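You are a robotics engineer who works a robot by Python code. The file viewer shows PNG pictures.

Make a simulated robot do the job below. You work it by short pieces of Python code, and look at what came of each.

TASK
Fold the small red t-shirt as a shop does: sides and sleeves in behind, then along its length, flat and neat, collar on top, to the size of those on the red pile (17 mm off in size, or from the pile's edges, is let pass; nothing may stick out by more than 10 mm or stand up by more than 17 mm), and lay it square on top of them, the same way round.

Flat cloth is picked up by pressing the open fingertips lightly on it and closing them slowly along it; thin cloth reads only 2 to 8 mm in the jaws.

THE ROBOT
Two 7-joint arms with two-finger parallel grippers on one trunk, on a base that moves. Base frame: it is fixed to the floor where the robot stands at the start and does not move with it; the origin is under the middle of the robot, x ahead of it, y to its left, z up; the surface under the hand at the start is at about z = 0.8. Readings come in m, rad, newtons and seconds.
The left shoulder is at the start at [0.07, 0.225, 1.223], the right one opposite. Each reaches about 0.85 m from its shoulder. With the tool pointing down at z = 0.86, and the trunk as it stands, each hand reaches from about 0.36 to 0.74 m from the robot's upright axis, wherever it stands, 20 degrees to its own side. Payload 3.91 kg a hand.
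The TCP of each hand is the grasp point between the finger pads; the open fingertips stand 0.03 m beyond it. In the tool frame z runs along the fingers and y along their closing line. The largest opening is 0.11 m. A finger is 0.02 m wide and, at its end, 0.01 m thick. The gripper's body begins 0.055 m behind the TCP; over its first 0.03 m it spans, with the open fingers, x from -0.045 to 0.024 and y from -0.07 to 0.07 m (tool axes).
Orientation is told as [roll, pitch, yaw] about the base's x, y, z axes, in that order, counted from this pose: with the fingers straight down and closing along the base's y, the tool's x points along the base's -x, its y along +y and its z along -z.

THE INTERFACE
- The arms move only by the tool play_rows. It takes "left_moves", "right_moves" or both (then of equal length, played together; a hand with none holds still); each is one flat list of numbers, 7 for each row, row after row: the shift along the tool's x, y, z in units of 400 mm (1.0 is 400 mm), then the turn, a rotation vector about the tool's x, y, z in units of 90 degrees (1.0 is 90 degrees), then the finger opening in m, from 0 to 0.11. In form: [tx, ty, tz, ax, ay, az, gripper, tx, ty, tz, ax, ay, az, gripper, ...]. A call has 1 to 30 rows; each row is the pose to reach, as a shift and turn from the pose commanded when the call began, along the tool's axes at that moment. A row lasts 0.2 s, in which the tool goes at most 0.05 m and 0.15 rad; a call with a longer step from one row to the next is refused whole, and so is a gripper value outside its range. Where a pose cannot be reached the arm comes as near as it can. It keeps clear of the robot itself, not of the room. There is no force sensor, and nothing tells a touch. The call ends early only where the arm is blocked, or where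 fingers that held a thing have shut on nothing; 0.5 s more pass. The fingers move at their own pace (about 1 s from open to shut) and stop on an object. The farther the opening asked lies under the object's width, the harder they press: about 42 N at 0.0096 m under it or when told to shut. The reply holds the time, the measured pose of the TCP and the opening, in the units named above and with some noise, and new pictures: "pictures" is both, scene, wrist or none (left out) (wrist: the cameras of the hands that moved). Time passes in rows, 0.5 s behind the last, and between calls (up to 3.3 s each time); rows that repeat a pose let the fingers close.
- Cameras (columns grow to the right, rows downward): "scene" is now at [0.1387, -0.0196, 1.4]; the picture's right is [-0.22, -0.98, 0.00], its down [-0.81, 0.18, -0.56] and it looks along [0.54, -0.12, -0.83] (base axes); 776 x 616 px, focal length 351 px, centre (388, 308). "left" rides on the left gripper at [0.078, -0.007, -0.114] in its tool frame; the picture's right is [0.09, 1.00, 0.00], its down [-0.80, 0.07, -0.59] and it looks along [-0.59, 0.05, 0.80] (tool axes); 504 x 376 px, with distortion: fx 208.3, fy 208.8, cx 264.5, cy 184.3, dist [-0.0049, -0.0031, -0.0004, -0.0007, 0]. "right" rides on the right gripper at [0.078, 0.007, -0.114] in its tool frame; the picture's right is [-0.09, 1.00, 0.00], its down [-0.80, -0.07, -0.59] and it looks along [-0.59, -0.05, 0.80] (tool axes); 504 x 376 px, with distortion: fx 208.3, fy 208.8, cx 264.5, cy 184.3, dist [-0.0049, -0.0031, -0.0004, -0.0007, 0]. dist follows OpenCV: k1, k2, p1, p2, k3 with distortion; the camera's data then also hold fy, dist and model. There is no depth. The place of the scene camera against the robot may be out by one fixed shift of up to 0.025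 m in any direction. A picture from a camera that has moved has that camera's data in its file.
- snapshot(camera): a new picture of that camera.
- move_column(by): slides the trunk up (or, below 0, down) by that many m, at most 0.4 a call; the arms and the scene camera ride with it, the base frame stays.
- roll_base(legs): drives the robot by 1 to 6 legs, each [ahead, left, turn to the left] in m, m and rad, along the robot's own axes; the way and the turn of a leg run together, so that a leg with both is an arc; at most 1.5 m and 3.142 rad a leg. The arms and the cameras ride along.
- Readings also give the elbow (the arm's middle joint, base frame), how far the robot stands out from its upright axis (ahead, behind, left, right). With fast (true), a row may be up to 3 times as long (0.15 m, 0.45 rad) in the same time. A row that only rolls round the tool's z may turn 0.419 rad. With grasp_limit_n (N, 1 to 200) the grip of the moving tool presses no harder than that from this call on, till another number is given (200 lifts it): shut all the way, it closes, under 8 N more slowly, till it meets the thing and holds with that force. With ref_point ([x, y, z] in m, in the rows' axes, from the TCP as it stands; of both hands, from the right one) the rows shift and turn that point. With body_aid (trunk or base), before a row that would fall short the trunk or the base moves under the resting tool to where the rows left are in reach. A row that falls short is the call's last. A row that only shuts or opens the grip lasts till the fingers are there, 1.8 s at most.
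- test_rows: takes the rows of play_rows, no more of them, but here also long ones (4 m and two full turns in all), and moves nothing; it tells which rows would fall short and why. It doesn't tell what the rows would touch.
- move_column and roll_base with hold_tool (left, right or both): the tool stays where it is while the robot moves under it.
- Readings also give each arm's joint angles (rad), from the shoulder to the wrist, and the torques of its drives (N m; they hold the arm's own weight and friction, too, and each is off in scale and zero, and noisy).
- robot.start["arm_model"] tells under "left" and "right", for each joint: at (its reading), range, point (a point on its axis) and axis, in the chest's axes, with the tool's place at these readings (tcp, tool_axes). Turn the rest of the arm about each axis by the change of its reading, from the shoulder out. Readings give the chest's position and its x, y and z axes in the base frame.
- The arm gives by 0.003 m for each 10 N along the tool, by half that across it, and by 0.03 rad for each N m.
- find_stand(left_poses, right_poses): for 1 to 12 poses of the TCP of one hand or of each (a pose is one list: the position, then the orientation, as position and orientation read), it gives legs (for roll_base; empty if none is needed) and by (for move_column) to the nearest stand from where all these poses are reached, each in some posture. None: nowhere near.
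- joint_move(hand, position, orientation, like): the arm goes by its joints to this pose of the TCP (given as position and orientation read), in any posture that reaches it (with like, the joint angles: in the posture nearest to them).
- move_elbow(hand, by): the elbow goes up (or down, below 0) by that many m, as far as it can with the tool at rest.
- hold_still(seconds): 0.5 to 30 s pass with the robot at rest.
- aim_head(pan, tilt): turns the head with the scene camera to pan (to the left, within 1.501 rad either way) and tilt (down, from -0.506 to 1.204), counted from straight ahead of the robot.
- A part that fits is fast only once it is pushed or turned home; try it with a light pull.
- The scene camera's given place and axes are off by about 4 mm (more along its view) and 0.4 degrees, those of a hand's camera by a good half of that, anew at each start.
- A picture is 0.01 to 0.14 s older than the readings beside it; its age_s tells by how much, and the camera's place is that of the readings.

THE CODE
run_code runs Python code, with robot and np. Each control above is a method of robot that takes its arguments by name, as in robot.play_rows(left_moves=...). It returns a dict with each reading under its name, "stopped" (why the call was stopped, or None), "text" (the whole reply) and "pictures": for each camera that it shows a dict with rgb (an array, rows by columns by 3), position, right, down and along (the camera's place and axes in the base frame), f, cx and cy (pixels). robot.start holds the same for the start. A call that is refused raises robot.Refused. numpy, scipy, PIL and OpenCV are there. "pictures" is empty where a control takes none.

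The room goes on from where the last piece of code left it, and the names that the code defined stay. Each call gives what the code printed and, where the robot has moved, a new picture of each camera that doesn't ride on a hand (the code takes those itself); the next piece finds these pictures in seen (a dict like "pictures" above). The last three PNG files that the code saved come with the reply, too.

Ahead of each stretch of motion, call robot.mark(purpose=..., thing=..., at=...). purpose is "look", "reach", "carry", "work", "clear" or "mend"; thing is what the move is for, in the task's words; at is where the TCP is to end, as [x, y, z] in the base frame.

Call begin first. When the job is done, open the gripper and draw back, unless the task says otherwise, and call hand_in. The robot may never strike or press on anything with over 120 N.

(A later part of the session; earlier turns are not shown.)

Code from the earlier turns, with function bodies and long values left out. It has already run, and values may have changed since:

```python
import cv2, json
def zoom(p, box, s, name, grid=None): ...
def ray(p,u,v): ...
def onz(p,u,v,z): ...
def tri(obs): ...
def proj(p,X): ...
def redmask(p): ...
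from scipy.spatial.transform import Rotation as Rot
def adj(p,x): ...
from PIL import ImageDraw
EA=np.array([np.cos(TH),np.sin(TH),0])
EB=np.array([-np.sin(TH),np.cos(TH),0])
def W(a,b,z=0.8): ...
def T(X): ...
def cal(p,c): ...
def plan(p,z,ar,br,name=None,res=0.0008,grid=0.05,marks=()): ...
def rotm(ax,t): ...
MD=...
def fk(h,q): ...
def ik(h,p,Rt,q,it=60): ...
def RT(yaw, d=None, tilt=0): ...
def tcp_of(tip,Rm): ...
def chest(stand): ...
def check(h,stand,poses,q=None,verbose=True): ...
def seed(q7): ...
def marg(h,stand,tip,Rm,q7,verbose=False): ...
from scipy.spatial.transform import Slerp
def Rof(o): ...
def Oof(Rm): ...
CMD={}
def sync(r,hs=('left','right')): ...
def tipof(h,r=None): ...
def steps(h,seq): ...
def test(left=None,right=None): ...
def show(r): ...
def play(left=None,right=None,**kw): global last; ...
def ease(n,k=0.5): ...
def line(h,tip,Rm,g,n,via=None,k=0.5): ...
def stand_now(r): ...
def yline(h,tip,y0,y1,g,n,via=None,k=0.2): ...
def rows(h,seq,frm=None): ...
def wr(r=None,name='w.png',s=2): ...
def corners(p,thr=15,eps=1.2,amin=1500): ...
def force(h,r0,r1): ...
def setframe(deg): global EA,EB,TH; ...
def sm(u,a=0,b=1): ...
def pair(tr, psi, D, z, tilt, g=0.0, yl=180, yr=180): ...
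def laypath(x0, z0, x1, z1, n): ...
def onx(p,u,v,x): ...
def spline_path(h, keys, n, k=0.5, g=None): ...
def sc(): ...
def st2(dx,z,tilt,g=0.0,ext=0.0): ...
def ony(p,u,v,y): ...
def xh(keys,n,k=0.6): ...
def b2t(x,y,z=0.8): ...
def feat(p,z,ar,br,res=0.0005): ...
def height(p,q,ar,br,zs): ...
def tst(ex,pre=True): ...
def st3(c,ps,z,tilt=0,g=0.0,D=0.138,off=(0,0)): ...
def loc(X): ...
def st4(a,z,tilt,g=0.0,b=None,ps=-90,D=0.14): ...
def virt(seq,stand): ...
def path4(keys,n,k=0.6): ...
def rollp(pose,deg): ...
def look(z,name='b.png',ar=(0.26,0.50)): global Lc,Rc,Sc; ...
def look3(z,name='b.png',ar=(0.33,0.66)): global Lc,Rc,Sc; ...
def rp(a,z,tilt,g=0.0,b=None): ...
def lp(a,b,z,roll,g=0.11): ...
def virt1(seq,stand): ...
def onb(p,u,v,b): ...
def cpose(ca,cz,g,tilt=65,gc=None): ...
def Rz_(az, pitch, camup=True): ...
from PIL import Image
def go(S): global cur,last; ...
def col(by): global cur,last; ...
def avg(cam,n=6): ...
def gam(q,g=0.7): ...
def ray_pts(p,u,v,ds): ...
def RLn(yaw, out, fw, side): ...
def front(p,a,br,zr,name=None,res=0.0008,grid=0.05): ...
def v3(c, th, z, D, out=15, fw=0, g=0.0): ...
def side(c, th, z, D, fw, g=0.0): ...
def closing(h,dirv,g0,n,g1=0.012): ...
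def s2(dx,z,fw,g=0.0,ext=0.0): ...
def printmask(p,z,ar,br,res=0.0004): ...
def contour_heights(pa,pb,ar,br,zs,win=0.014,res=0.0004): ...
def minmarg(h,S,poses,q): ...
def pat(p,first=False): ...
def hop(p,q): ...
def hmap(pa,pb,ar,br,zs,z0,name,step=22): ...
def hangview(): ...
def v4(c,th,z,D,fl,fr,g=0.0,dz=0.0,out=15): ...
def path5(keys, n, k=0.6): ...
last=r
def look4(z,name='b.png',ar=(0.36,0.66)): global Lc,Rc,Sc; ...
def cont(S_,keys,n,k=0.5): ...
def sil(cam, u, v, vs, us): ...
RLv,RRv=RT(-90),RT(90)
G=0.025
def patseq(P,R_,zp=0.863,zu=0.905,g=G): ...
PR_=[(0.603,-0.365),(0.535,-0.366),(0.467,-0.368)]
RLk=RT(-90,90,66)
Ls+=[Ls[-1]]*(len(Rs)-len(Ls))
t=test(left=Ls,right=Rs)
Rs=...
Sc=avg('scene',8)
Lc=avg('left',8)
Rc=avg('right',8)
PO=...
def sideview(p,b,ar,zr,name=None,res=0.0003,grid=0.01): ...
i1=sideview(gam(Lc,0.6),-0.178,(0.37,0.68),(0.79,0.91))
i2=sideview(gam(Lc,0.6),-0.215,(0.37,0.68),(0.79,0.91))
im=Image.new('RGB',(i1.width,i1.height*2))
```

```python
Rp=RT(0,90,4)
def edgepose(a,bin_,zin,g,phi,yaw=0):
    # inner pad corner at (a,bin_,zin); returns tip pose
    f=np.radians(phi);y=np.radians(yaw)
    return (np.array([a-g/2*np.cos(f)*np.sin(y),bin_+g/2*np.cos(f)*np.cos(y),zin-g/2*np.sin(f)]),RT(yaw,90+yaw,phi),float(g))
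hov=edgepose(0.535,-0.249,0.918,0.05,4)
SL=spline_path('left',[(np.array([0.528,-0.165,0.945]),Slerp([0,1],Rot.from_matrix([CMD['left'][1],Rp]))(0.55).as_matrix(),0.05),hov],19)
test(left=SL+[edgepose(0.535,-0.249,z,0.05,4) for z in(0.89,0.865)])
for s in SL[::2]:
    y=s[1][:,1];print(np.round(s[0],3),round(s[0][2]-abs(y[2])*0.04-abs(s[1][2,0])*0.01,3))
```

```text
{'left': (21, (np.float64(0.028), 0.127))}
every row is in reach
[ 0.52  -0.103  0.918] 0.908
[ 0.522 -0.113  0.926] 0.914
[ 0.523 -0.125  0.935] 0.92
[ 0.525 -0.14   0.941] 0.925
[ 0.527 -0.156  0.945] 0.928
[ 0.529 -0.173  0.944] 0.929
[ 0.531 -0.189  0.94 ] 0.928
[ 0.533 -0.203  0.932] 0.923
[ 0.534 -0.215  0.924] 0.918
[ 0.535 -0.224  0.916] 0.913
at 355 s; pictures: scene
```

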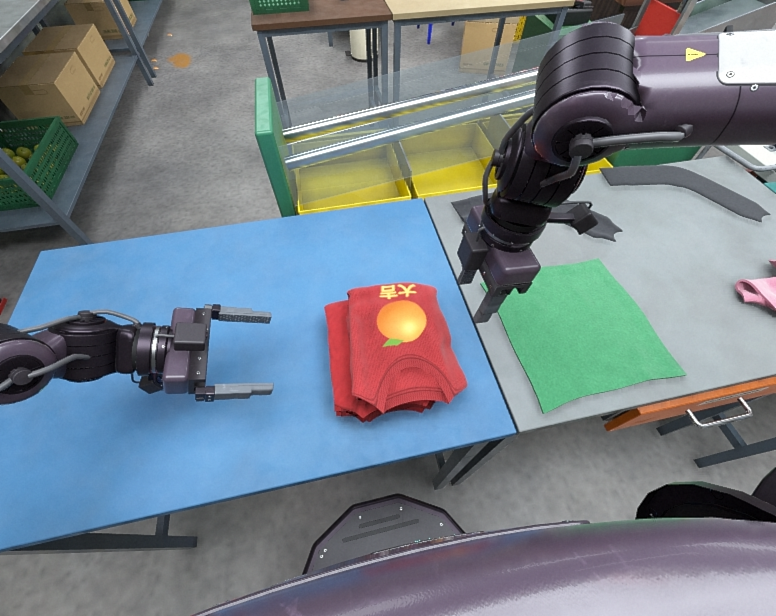

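```python
drag=[(np.array([0.535,-0.246+0.04*u,0.866+0.018*min(1,2*u)]),RT(0,90,4+41*min(1,1.5*u)),0.0) for u in np.linspace(0,1,8)]
r=robot.test_rows(left_moves=rows('left',SL[1::2]+[edgepose(0.535,-0.249,0.865,0.05,4)]+drag));print(r['text'])
Lside=Lc
robot.mark(purpose='mend',thing="small red t-shirt's left edge",at=[float(v) for v in tcp_of(W(0.535,-0.224,0.864),Rp)])
r_h=play(left=SL)
look4(0.885)
im=Image.fromarray(gam(Lc,0.8)['rgb']).resize((1008,752),Image.LANCZOS);im.save('c.png')
```

```text
every row is in reach
t 359.6 stopped None chest [0.0284, -0.2367, 1.2133]
left tip [ 0.5362 -0.2242  0.9152] cmd [ 0.535  -0.2241  0.9163] rot err [ 0.002  0.005 -0.   ] gap 0.0503 
   q [1.691, 0.251, -1.716, 1.707, -1.37, 0.108, 3.021] tau [14.53, 1.23, 10.82, 0.05, 0.23, -0.14, 0.05]
right tip [ 0.5151 -0.4058  0.9647] cmd [ 0.515 -0.405  0.965] rot err [-0.002 -0.001 -0.002] gap 0.0595 
   q [2.176, 0.937, -2.121, 2.143, -1.244, 0.3, 1.18] tau [9.5, -3.81, 5.38, -0.72, 0.14, 0.03, -0.01]
at 360 s; pictures: scene, w.png, b.png, c.png
```

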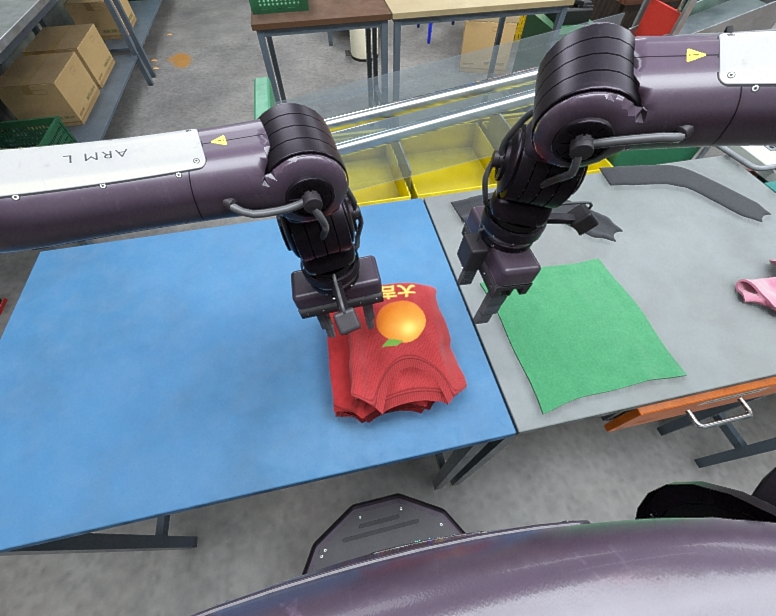

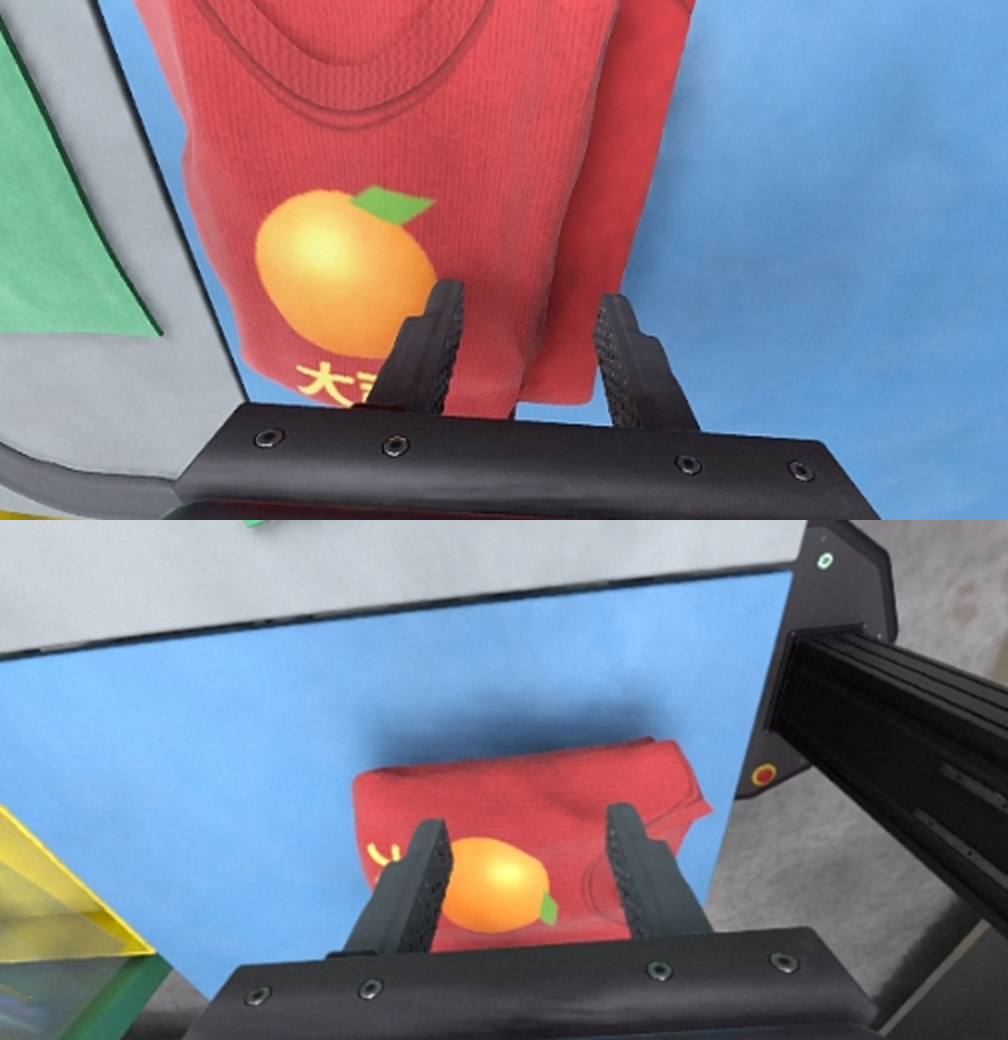

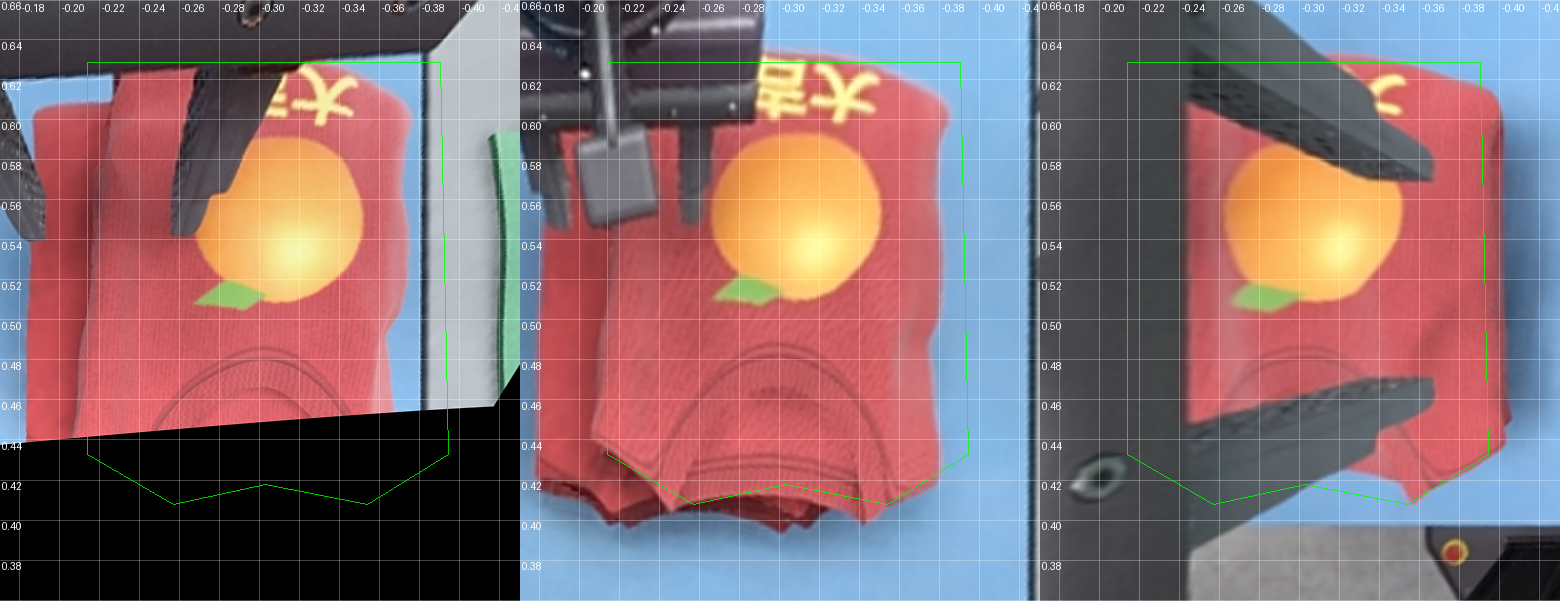

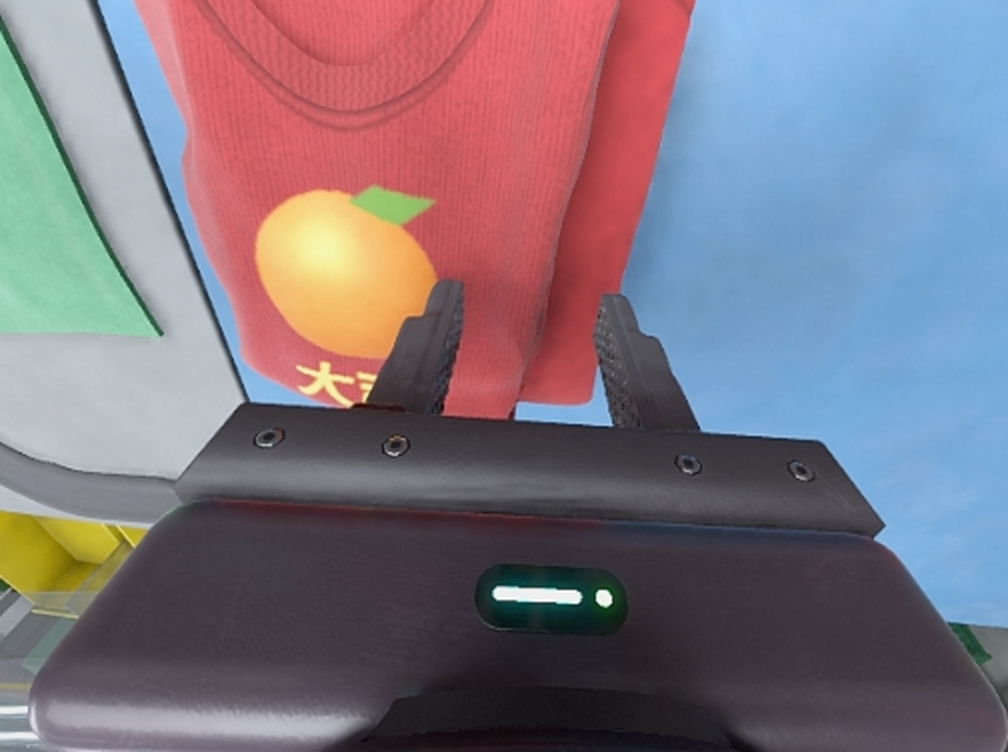

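```python
print(MD['left']['rg'])
r_a=play(left=[edgepose(0.535,-0.249,z,0.05,4) for z in(0.910,0.898,0.886,0.877,0.871,0.8665)])
print(force('left',r_h,r_a))
look4(0.875)
```

```text
[[-1.1519  2.9671]
 [-0.4014  2.5656]
 [-2.5656  2.5656]
 [ 0.0349  2.5133]
 [-1.4661  1.4661]
 [-2.0071  2.0071]
 [-3.002   3.002 ]]
t 361.3 stopped None chest [0.0276, -0.236, 1.209]
left tip [ 0.5368 -0.2251  0.8682] cmd [ 0.535  -0.2241  0.8648] rot err [-0.009 -0.002  0.002] gap 0.0503 
   q [1.655, 0.237, -1.819, 1.689, -1.255, 0.058, 3.014] tau [10.66, 0.6, 7.17, 0.89, 0.11, -0.08, -0.06]
right tip [ 0.5149 -0.4055  0.965 ] cmd [ 0.515 -0.405  0.965] rot err [-0.    -0.002 -0.002] gap 0.0595 
   q [2.197, 0.934, -2.133, 2.143, -1.243, 0.316, 1.18] tau [8.81, -4.49, 5.2, -1.15, 0.27, -0.09, -0.05]
[ 0.4689  0.4961 11.1452]
at 363 s; pictures: scene, w.png, b.png
```

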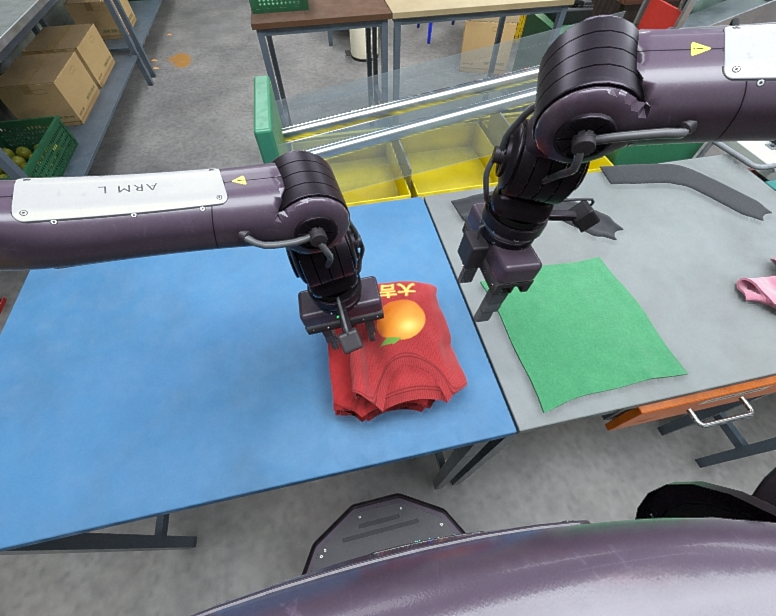

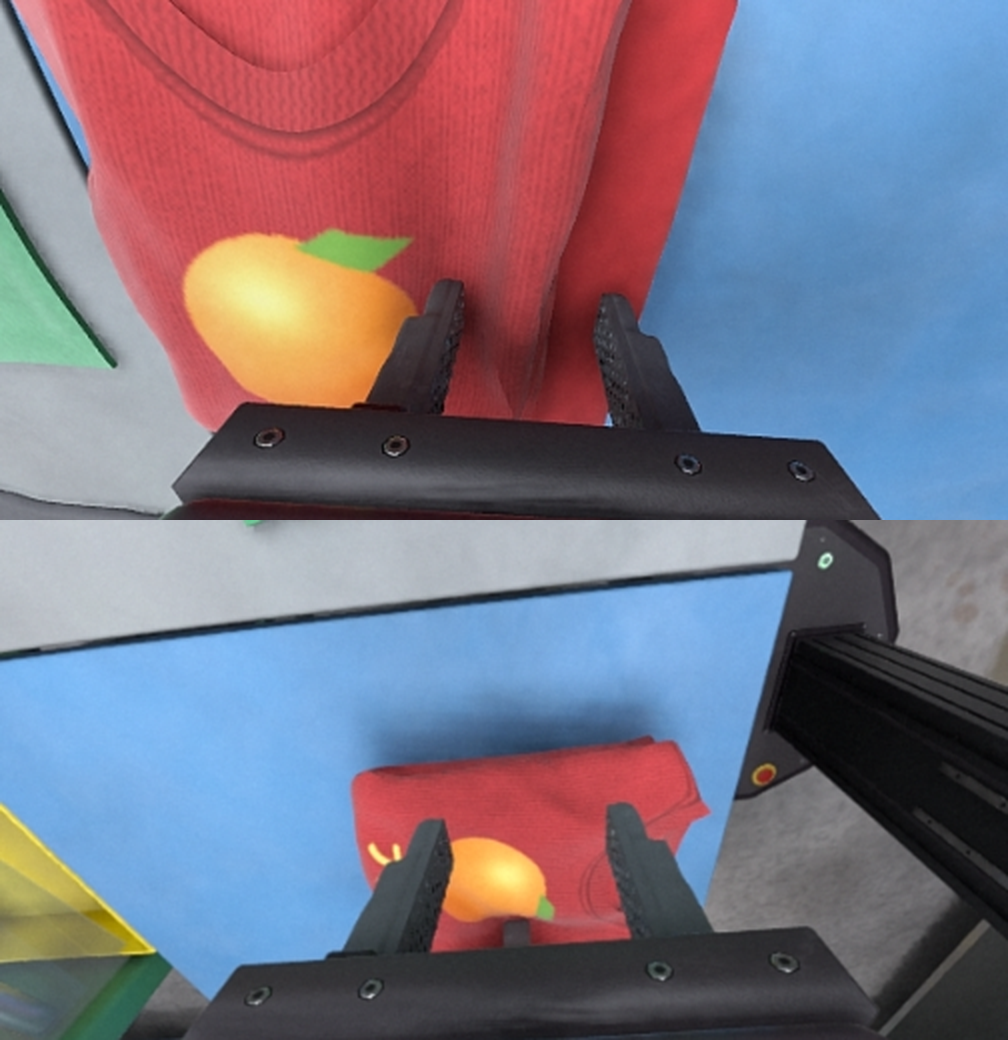

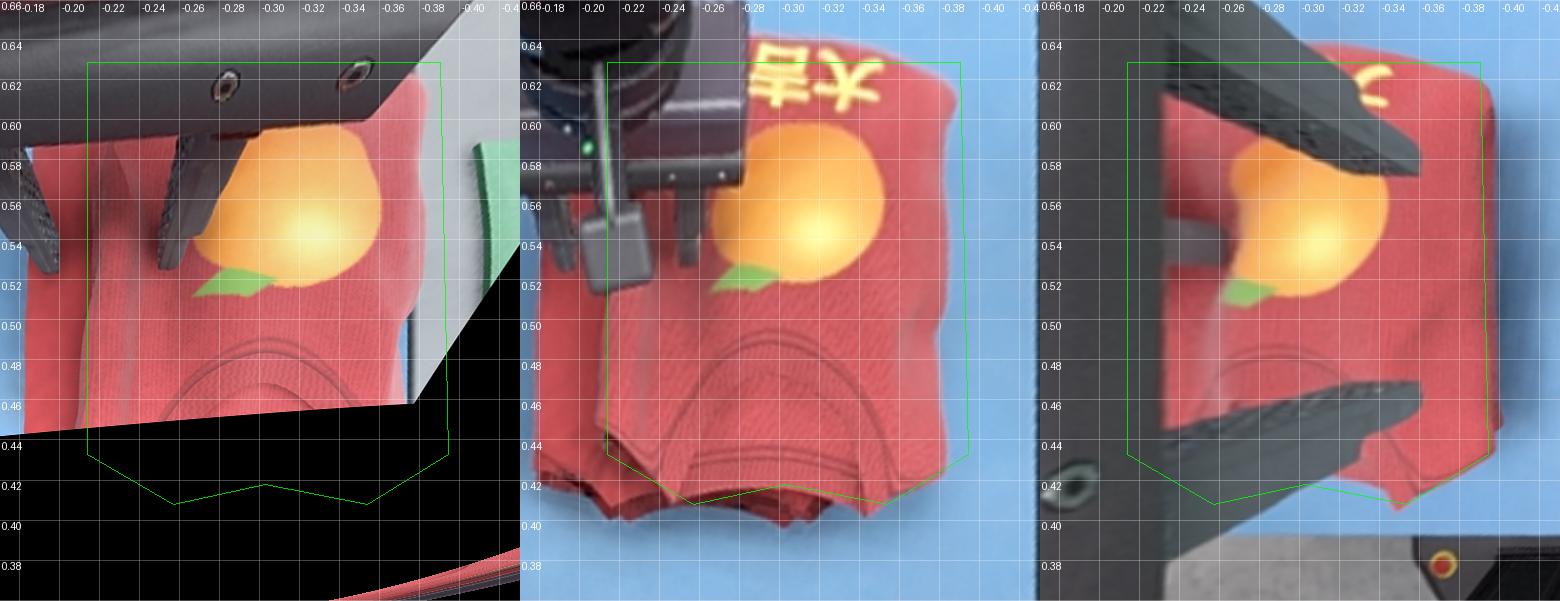

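```python
gs=np.linspace(0.05,0.012,12)[1:];ph=np.linspace(4,10,12)[1:]
S=[edgepose(0.535,-0.249,0.8668,g,p) for g,p in zip(gs,ph)]
for g,p in((0.008,11),(0.006,12),(0.006,12)):
    t,R_,_=edgepose(0.535,-0.249,0.8672,g,p);S.append((t,R_,0.0))
r_b=play(left=S)
print(force('left',r_h,r_b))
look4(0.88)
```

```text
t 365.7 stopped None chest [0.0279, -0.2354, 1.2089]
left tip [ 0.5371 -0.245   0.8692] cmd [ 0.535  -0.2461  0.8666] rot err [ 0.001 -0.002 -0.   ] gap 0.0075 
   q [1.611, 0.297, -1.782, 1.717, -1.162, 0.037, 2.981] tau [10.86, -0.6, 8.56, 1.68, 0.55, 0.11, 0.01]
right tip [ 0.515  -0.4049  0.9649] cmd [ 0.515 -0.405  0.965] rot err [-0.002 -0.001 -0.002] gap 0.0595 
   q [2.197, 0.934, -2.133, 2.143, -1.243, 0.316, 1.18] tau [9.41, -3.43, 5.35, -0.8, 0.13, 0.01, -0.02]
[1.5335 3.4679 9.1992]
at 366 s; pictures: scene, w.png, b.png
```

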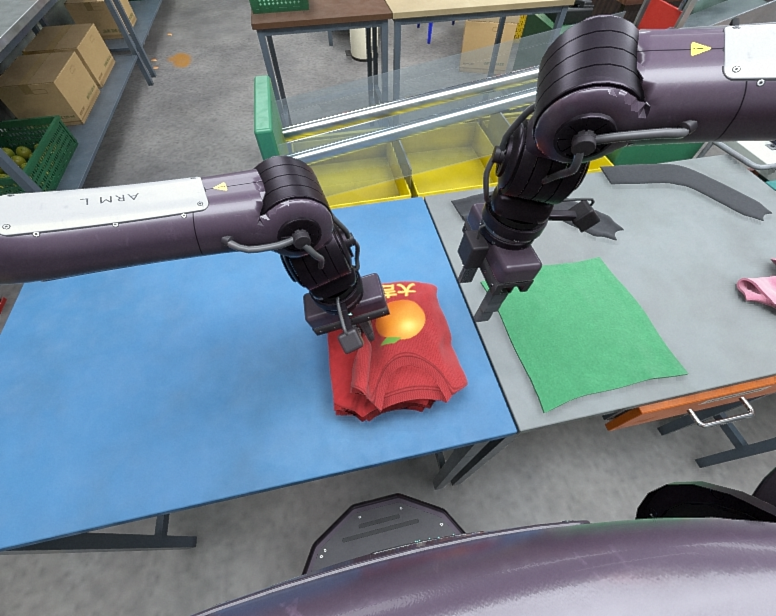

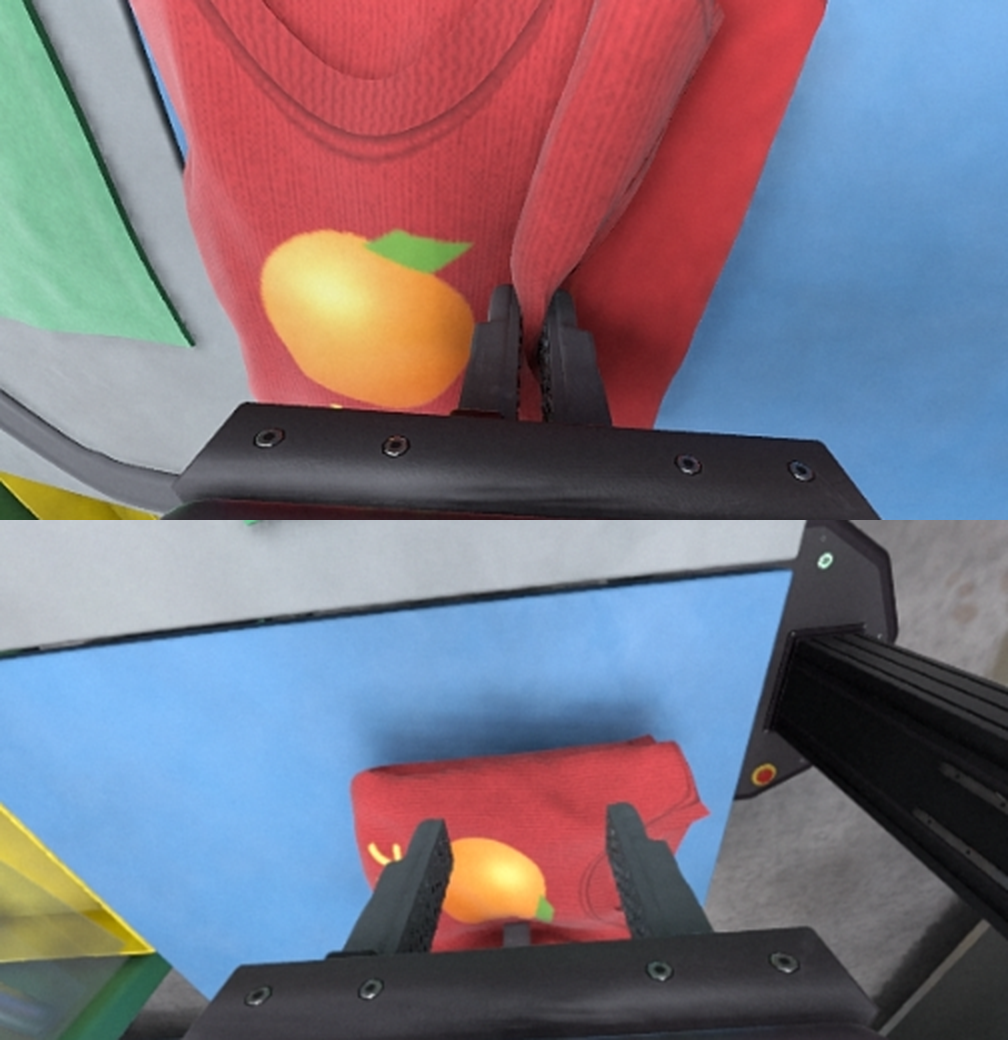

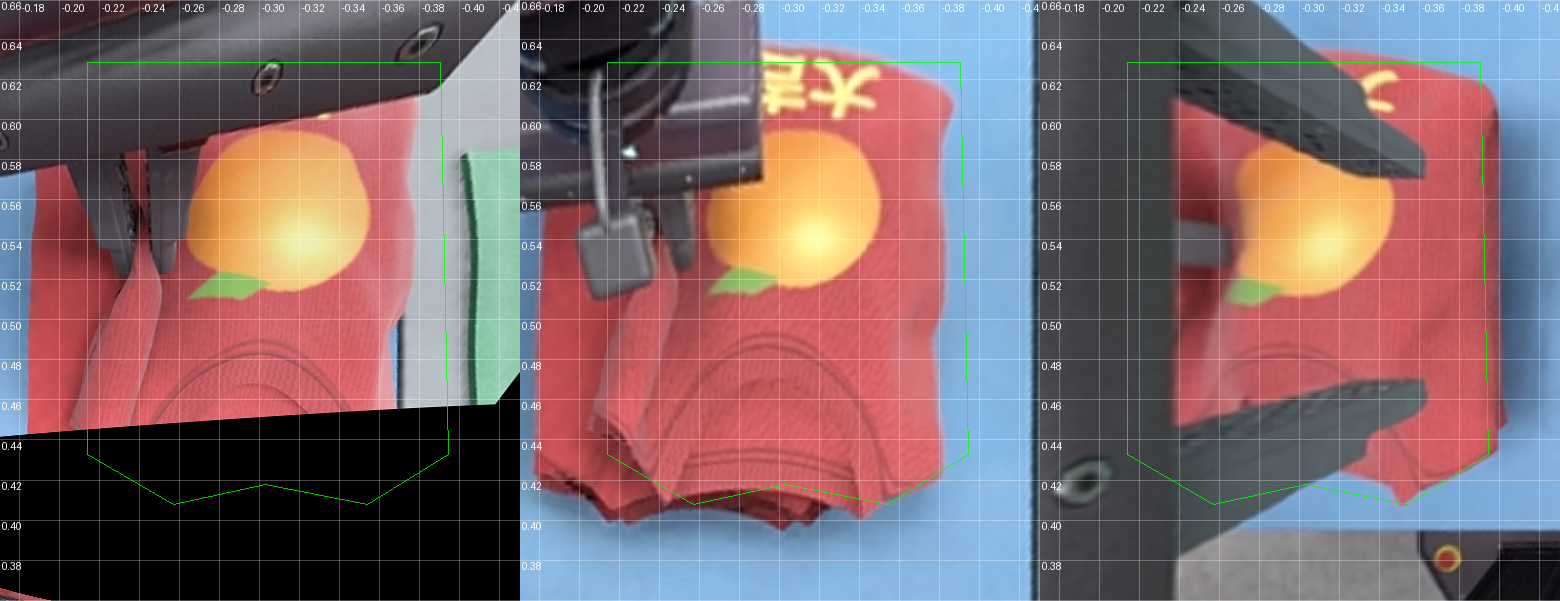

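```python
robot.mark(purpose='mend',thing="small red t-shirt onto the red pile's middle",at=[float(v) for v in tcp_of(W(0.535,-0.206,0.884),RT(0,90,48))])
K=[(-0.246,0.8715,14),(-0.2455,0.876,19),(-0.2435,0.880,25),(-0.240,0.883,31),(-0.236,0.885,37),(-0.232,0.886,42),(-0.228,0.886,46),(-0.225,0.886,48)]
S=[(np.array([0.535,b,z]),RT(0,90,p),0.0) for b,z,p in K]
test(left=S)
r_c=play(left=S)
look4(0.88)
Image.fromarray(gam(Lc,0.8)['rgb']).rotate(180).resize((1008,752),Image.LANCZOS).save('c.png')
```

```text
{'left': (8, (np.float64(0.0066), 0.105))}
every row is in reach
t 368.4 stopped None chest [0.0283, -0.2357, 1.2075]
left tip [ 0.5353 -0.2256  0.886 ] cmd [ 0.535 -0.225  0.886] rot err [0.002 0.001 0.002] gap 0.007 
   q [1.349, 0.84, -1.703, 1.927, -0.62, 0.194, 2.609] tau [11.99, 0.7, 12.02, 4.33, 0.91, 0.36, 0.05]
right tip [ 0.5151 -0.4052  0.9648] cmd [ 0.515 -0.405  0.965] rot err [-0.002 -0.001 -0.002] gap 0.0595 
   q [2.201, 0.934, -2.131, 2.143, -1.246, 0.319, 1.18] tau [9.18, -3.69, 5.33, -0.91, 0.18, 0.01, -0.01]
at 369 s; pictures: scene, w.png, b.png, c.png
```

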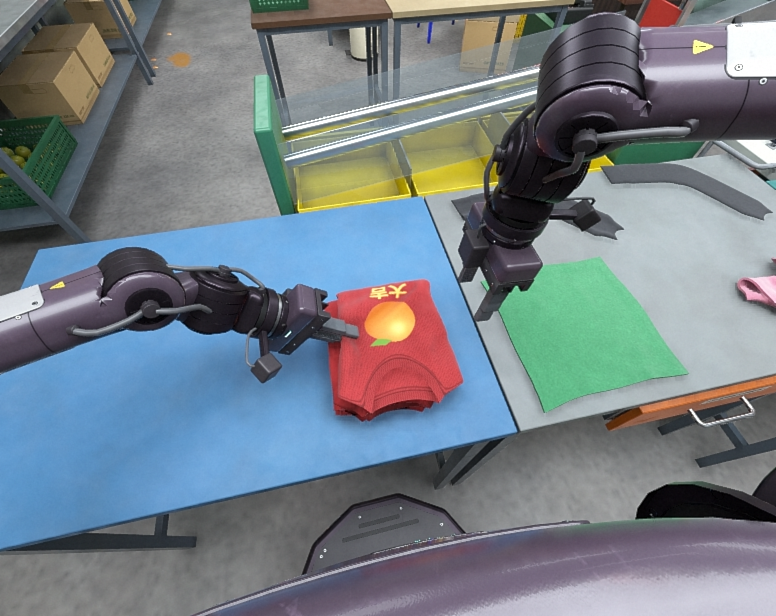

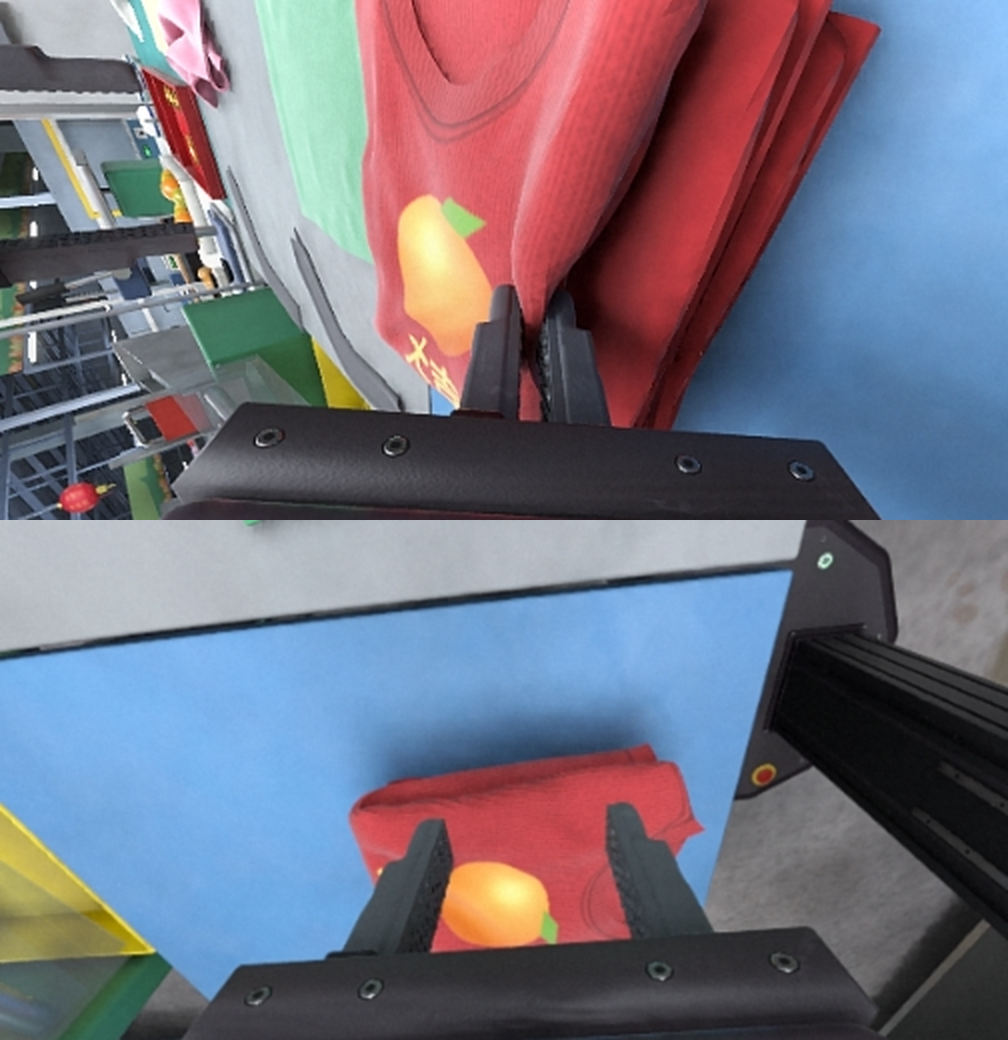

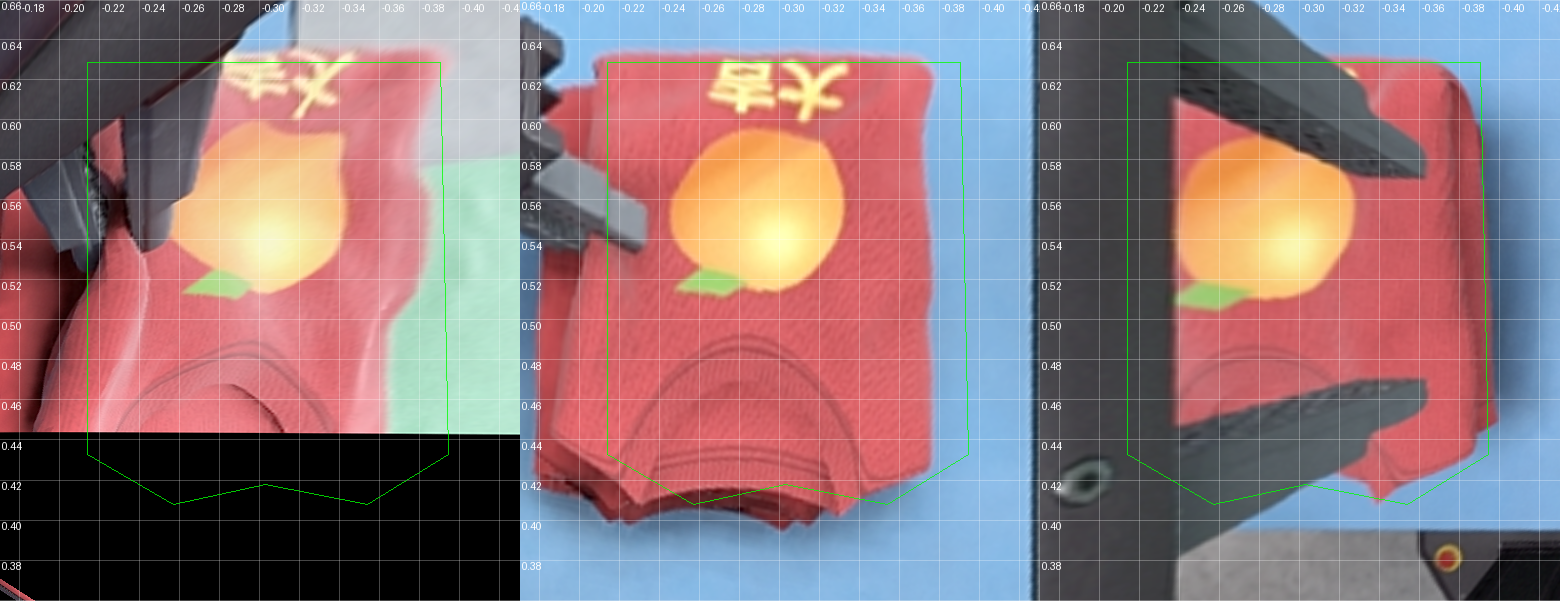

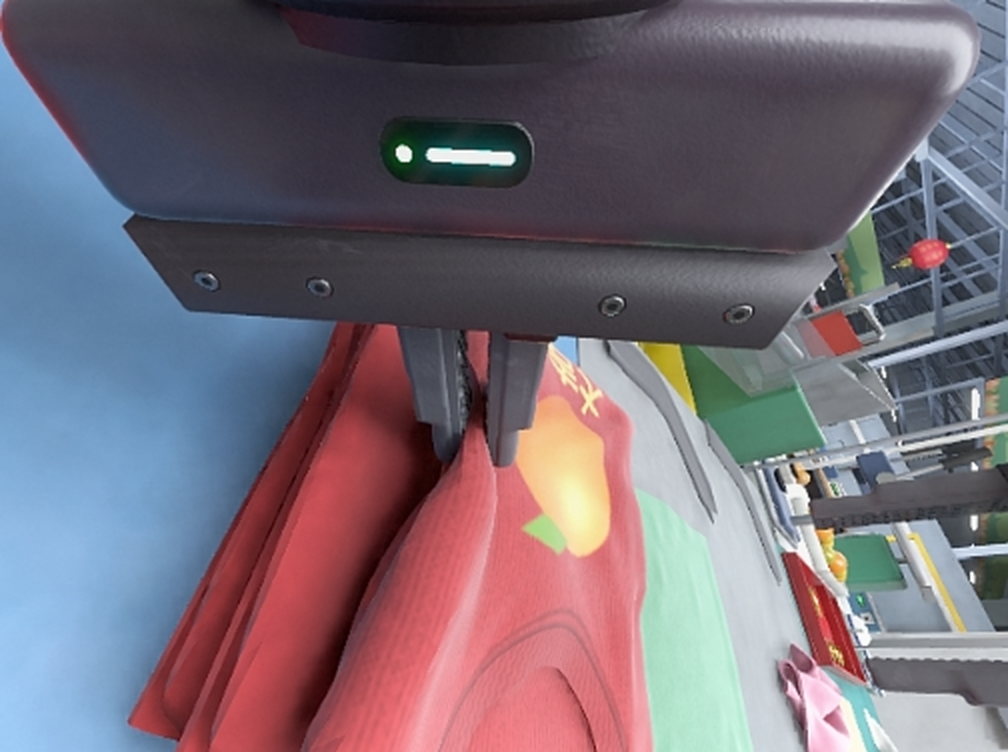

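```python
Lc=avg('left',12);Rc=avg('right',12);Sc=avg('scene',12)
zoom(gam(Lc,0.45),(220,0,420,215),5,'a.png',20)
zoom(gam(Rc,0.7),(160,95,370,225),6,'b.png',20)
zoom(gam(Sc,0.55),(315,270,475,430),6,'c.png',20)
print(T(Lc['position']))
```

```text
[ 0.4586 -0.1229  0.9874]
at 369 s; pictures: a.png, b.png, c.png
```

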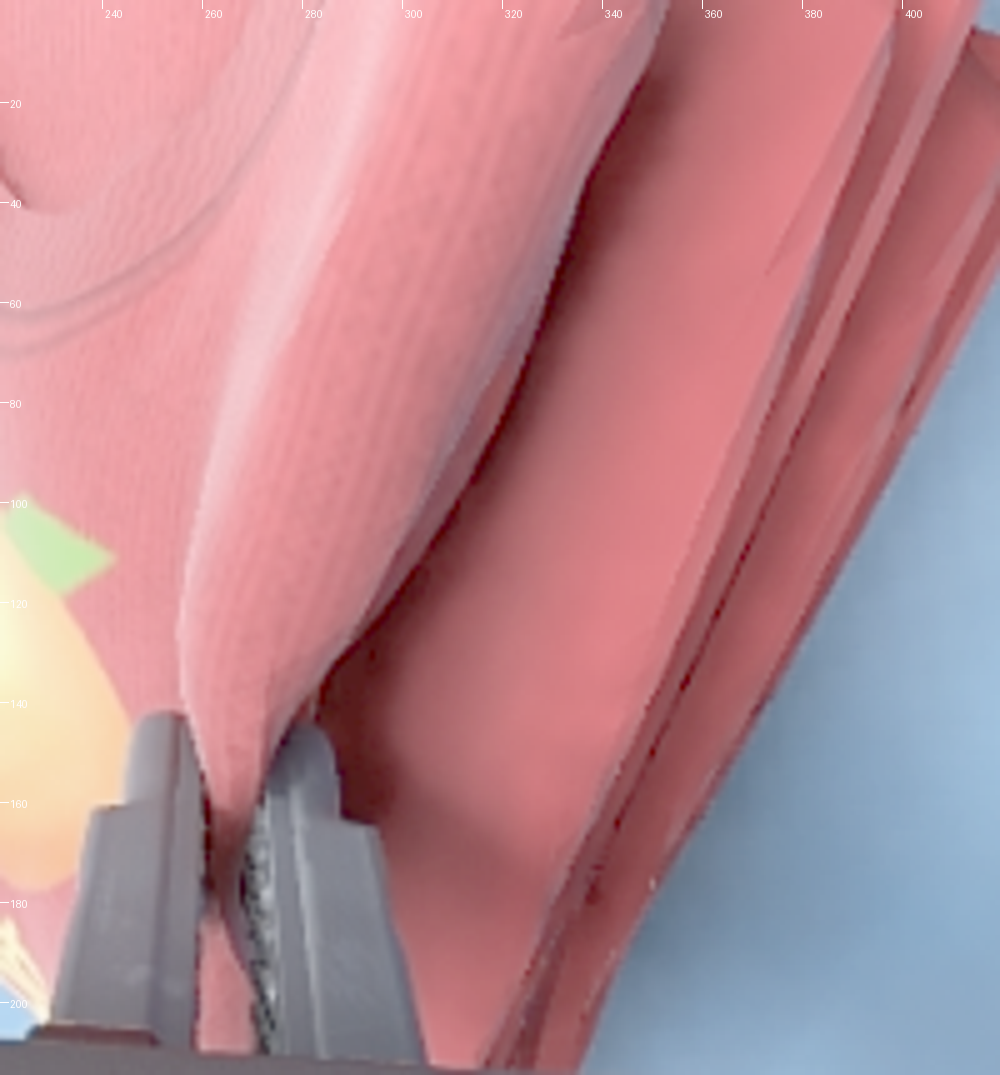

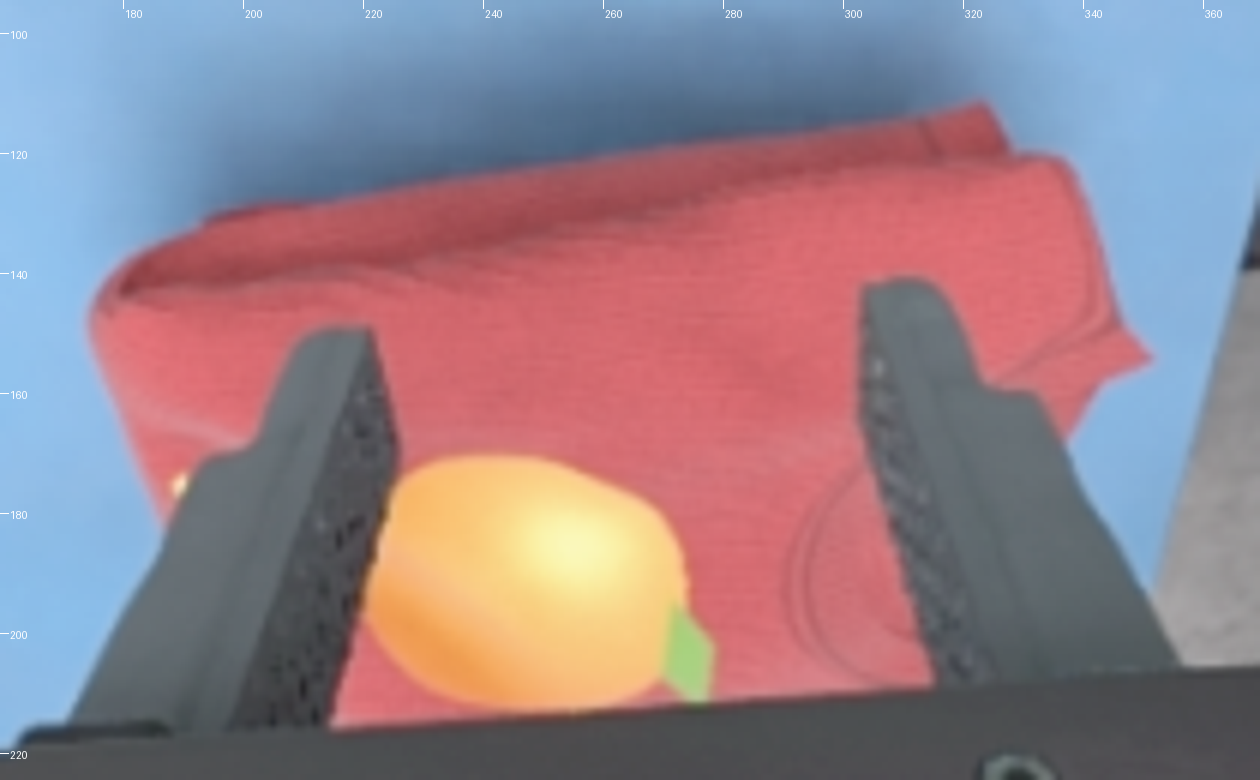

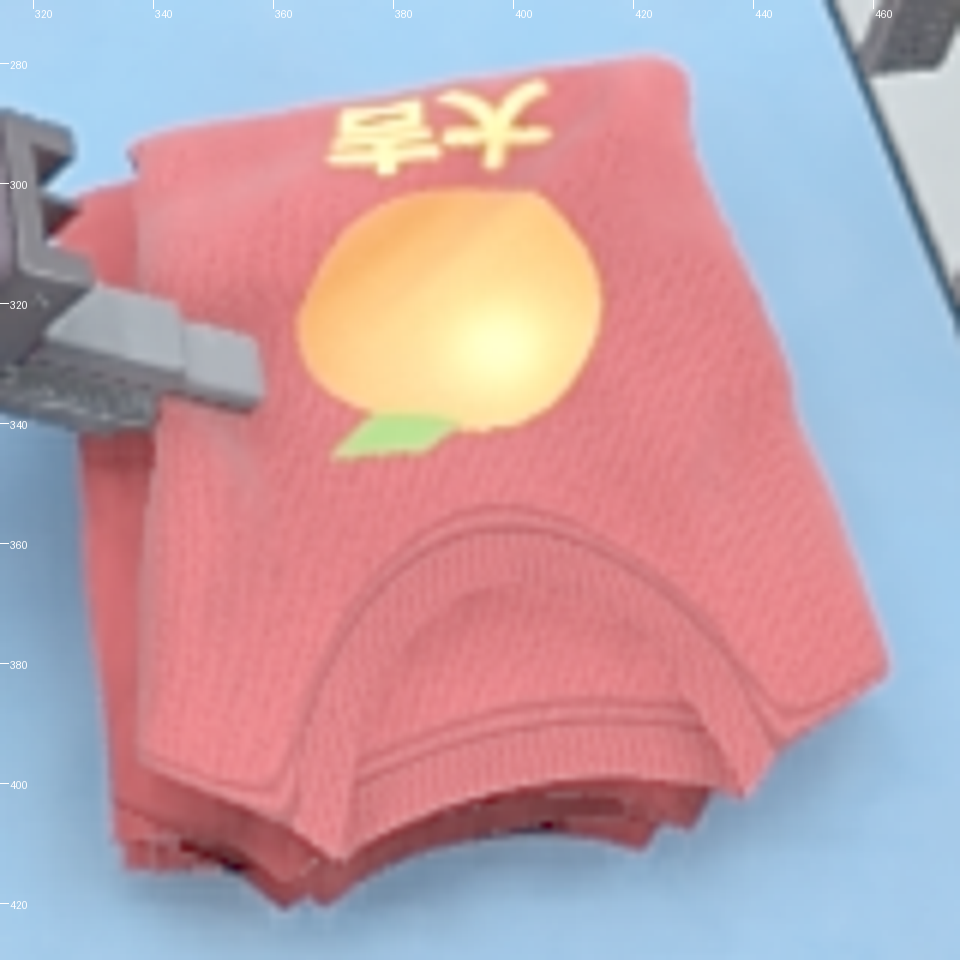

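```python
def overlay(p,box,s,lines,name,g=0.45):
    im=Image.fromarray(gam(p,g)['rgb']).crop(box);im=im.resize((im.width*s,im.height*s),Image.BICUBIC);d=ImageDraw.Draw(im)
    for nm,pts,c in lines:
        uv=(proj(p,np.array([W(*q) for q in pts]))-np.array(box[:2])+0.5)*s
        d.line([tuple(x) for x in uv],fill=c);d.text(tuple(uv[len(uv)//3]),nm,fill=c)
        for x in uv: d.ellipse([x[0]-2,x[1]-2,x[0]+2,x[1]+2],outline=c)
    im.save(name)
As=np.arange(0.44,0.63,0.02)
overlay(Lc,(220,0,420,215),5,[('%.3f'%b,[(a,b,0.868) for a in As],c) for b,c in((-0.18,'white'),(-0.20,'yellow'),(-0.215,'lime'),(-0.23,'cyan'),(-0.245,'blue'))],'a.png')
zoom(gam(Lside,0.5),(170,85,360,150),7,'b.png',20)
Image.open('b.png').rotate(180).save('b.png')
```

```text
at 369 s; pictures: a.png, b.png
```

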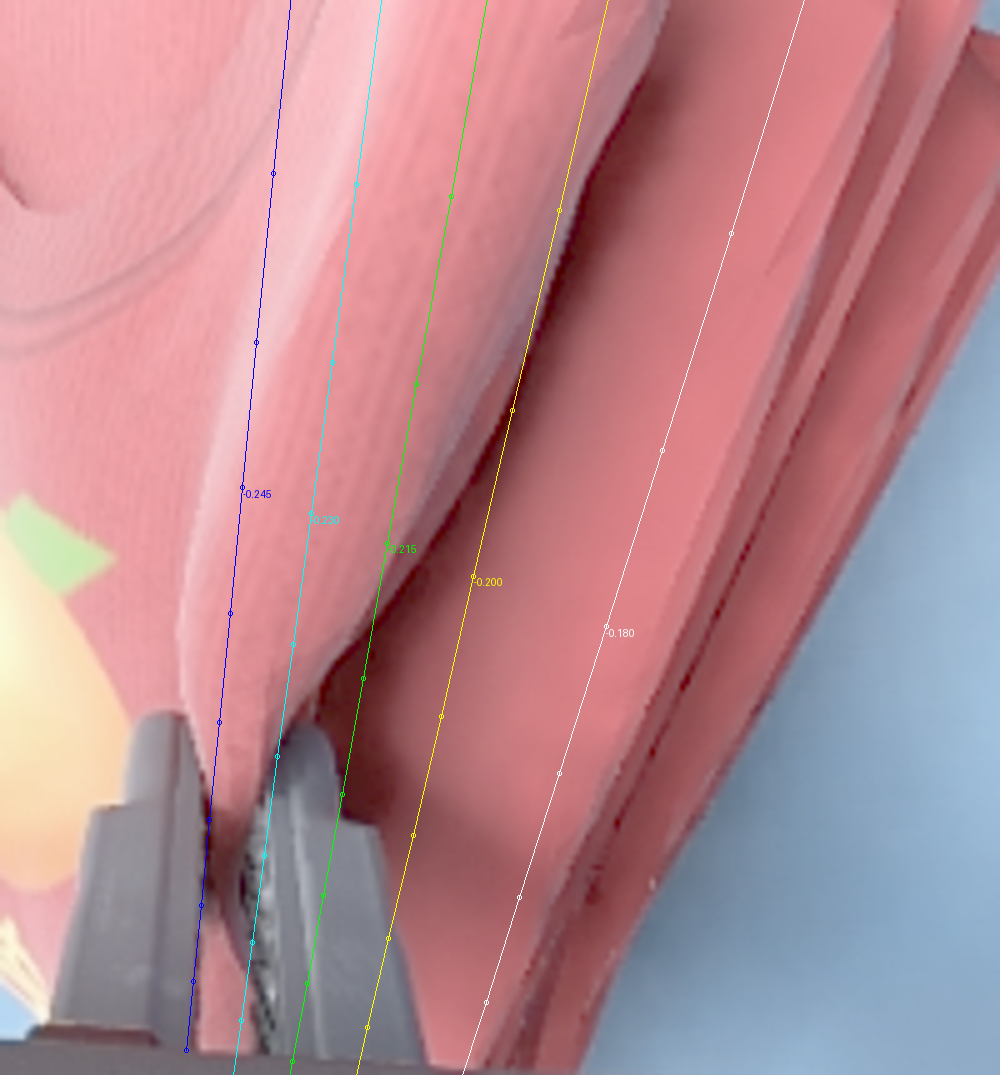

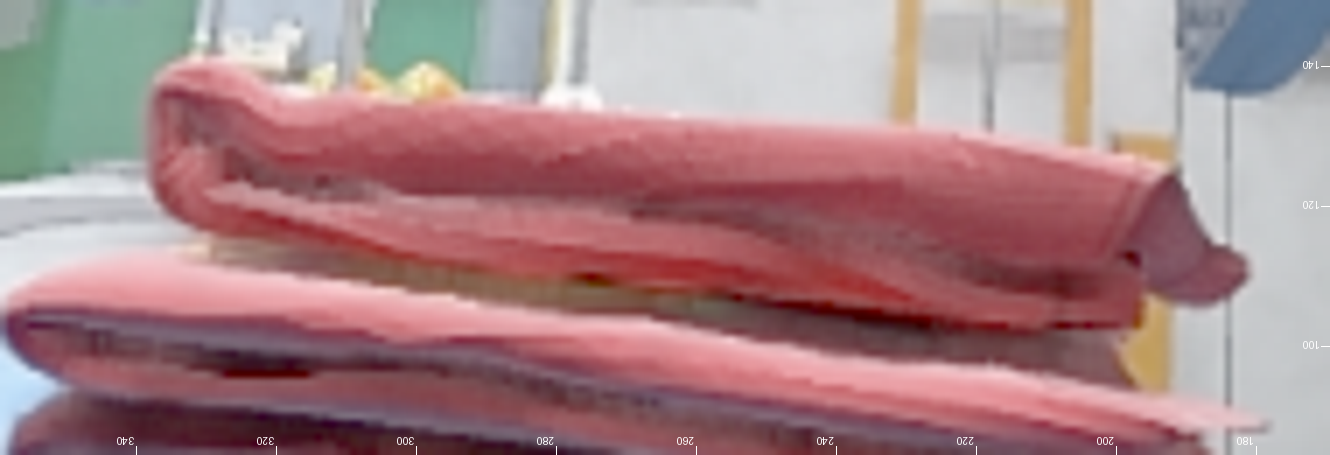

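```python
Rc_c=Rc
robot.mark(purpose='mend',thing="small red t-shirt's top half back in line",at=[float(v) for v in tcp_of(W(0.535,-0.248,0.881),RT(0,90,42))])
K=[(-0.228,0.885,48),(-0.233,0.884,47),(-0.239,0.8825,45),(-0.2445,0.8815,43),(-0.248,0.881,42)]
S=[(np.array([0.535,b,z]),RT(0,90,p),0.0) for b,z,p in K]
r_d=play(left=S)
look4(0.88)
zoom(gam(Rc,0.7),(160,95,370,225),6,'c.png',20)
```

```text
t 370.4 stopped None chest [0.0284, -0.2358, 1.2086]
left tip [ 0.5355 -0.2484  0.8804] cmd [ 0.535 -0.248  0.881] rot err [ 0. -0. -0.] gap 0.007 
   q [1.4, 0.714, -1.719, 1.897, -0.696, 0.106, 2.695] tau [12.99, 0.05, 11.34, 3.74, 0.91, 0.26, 0.06]
right tip [ 0.5152 -0.4052  0.9647] cmd [ 0.515 -0.405  0.965] rot err [-0.002 -0.001 -0.002] gap 0.0595 
   q [2.197, 0.934, -2.131, 2.143, -1.244, 0.316, 1.18] tau [9.39, -3.41, 5.31, -0.87, 0.13, 0.04, -0.03]
at 370 s; pictures: scene, w.png, b.png, c.png
```

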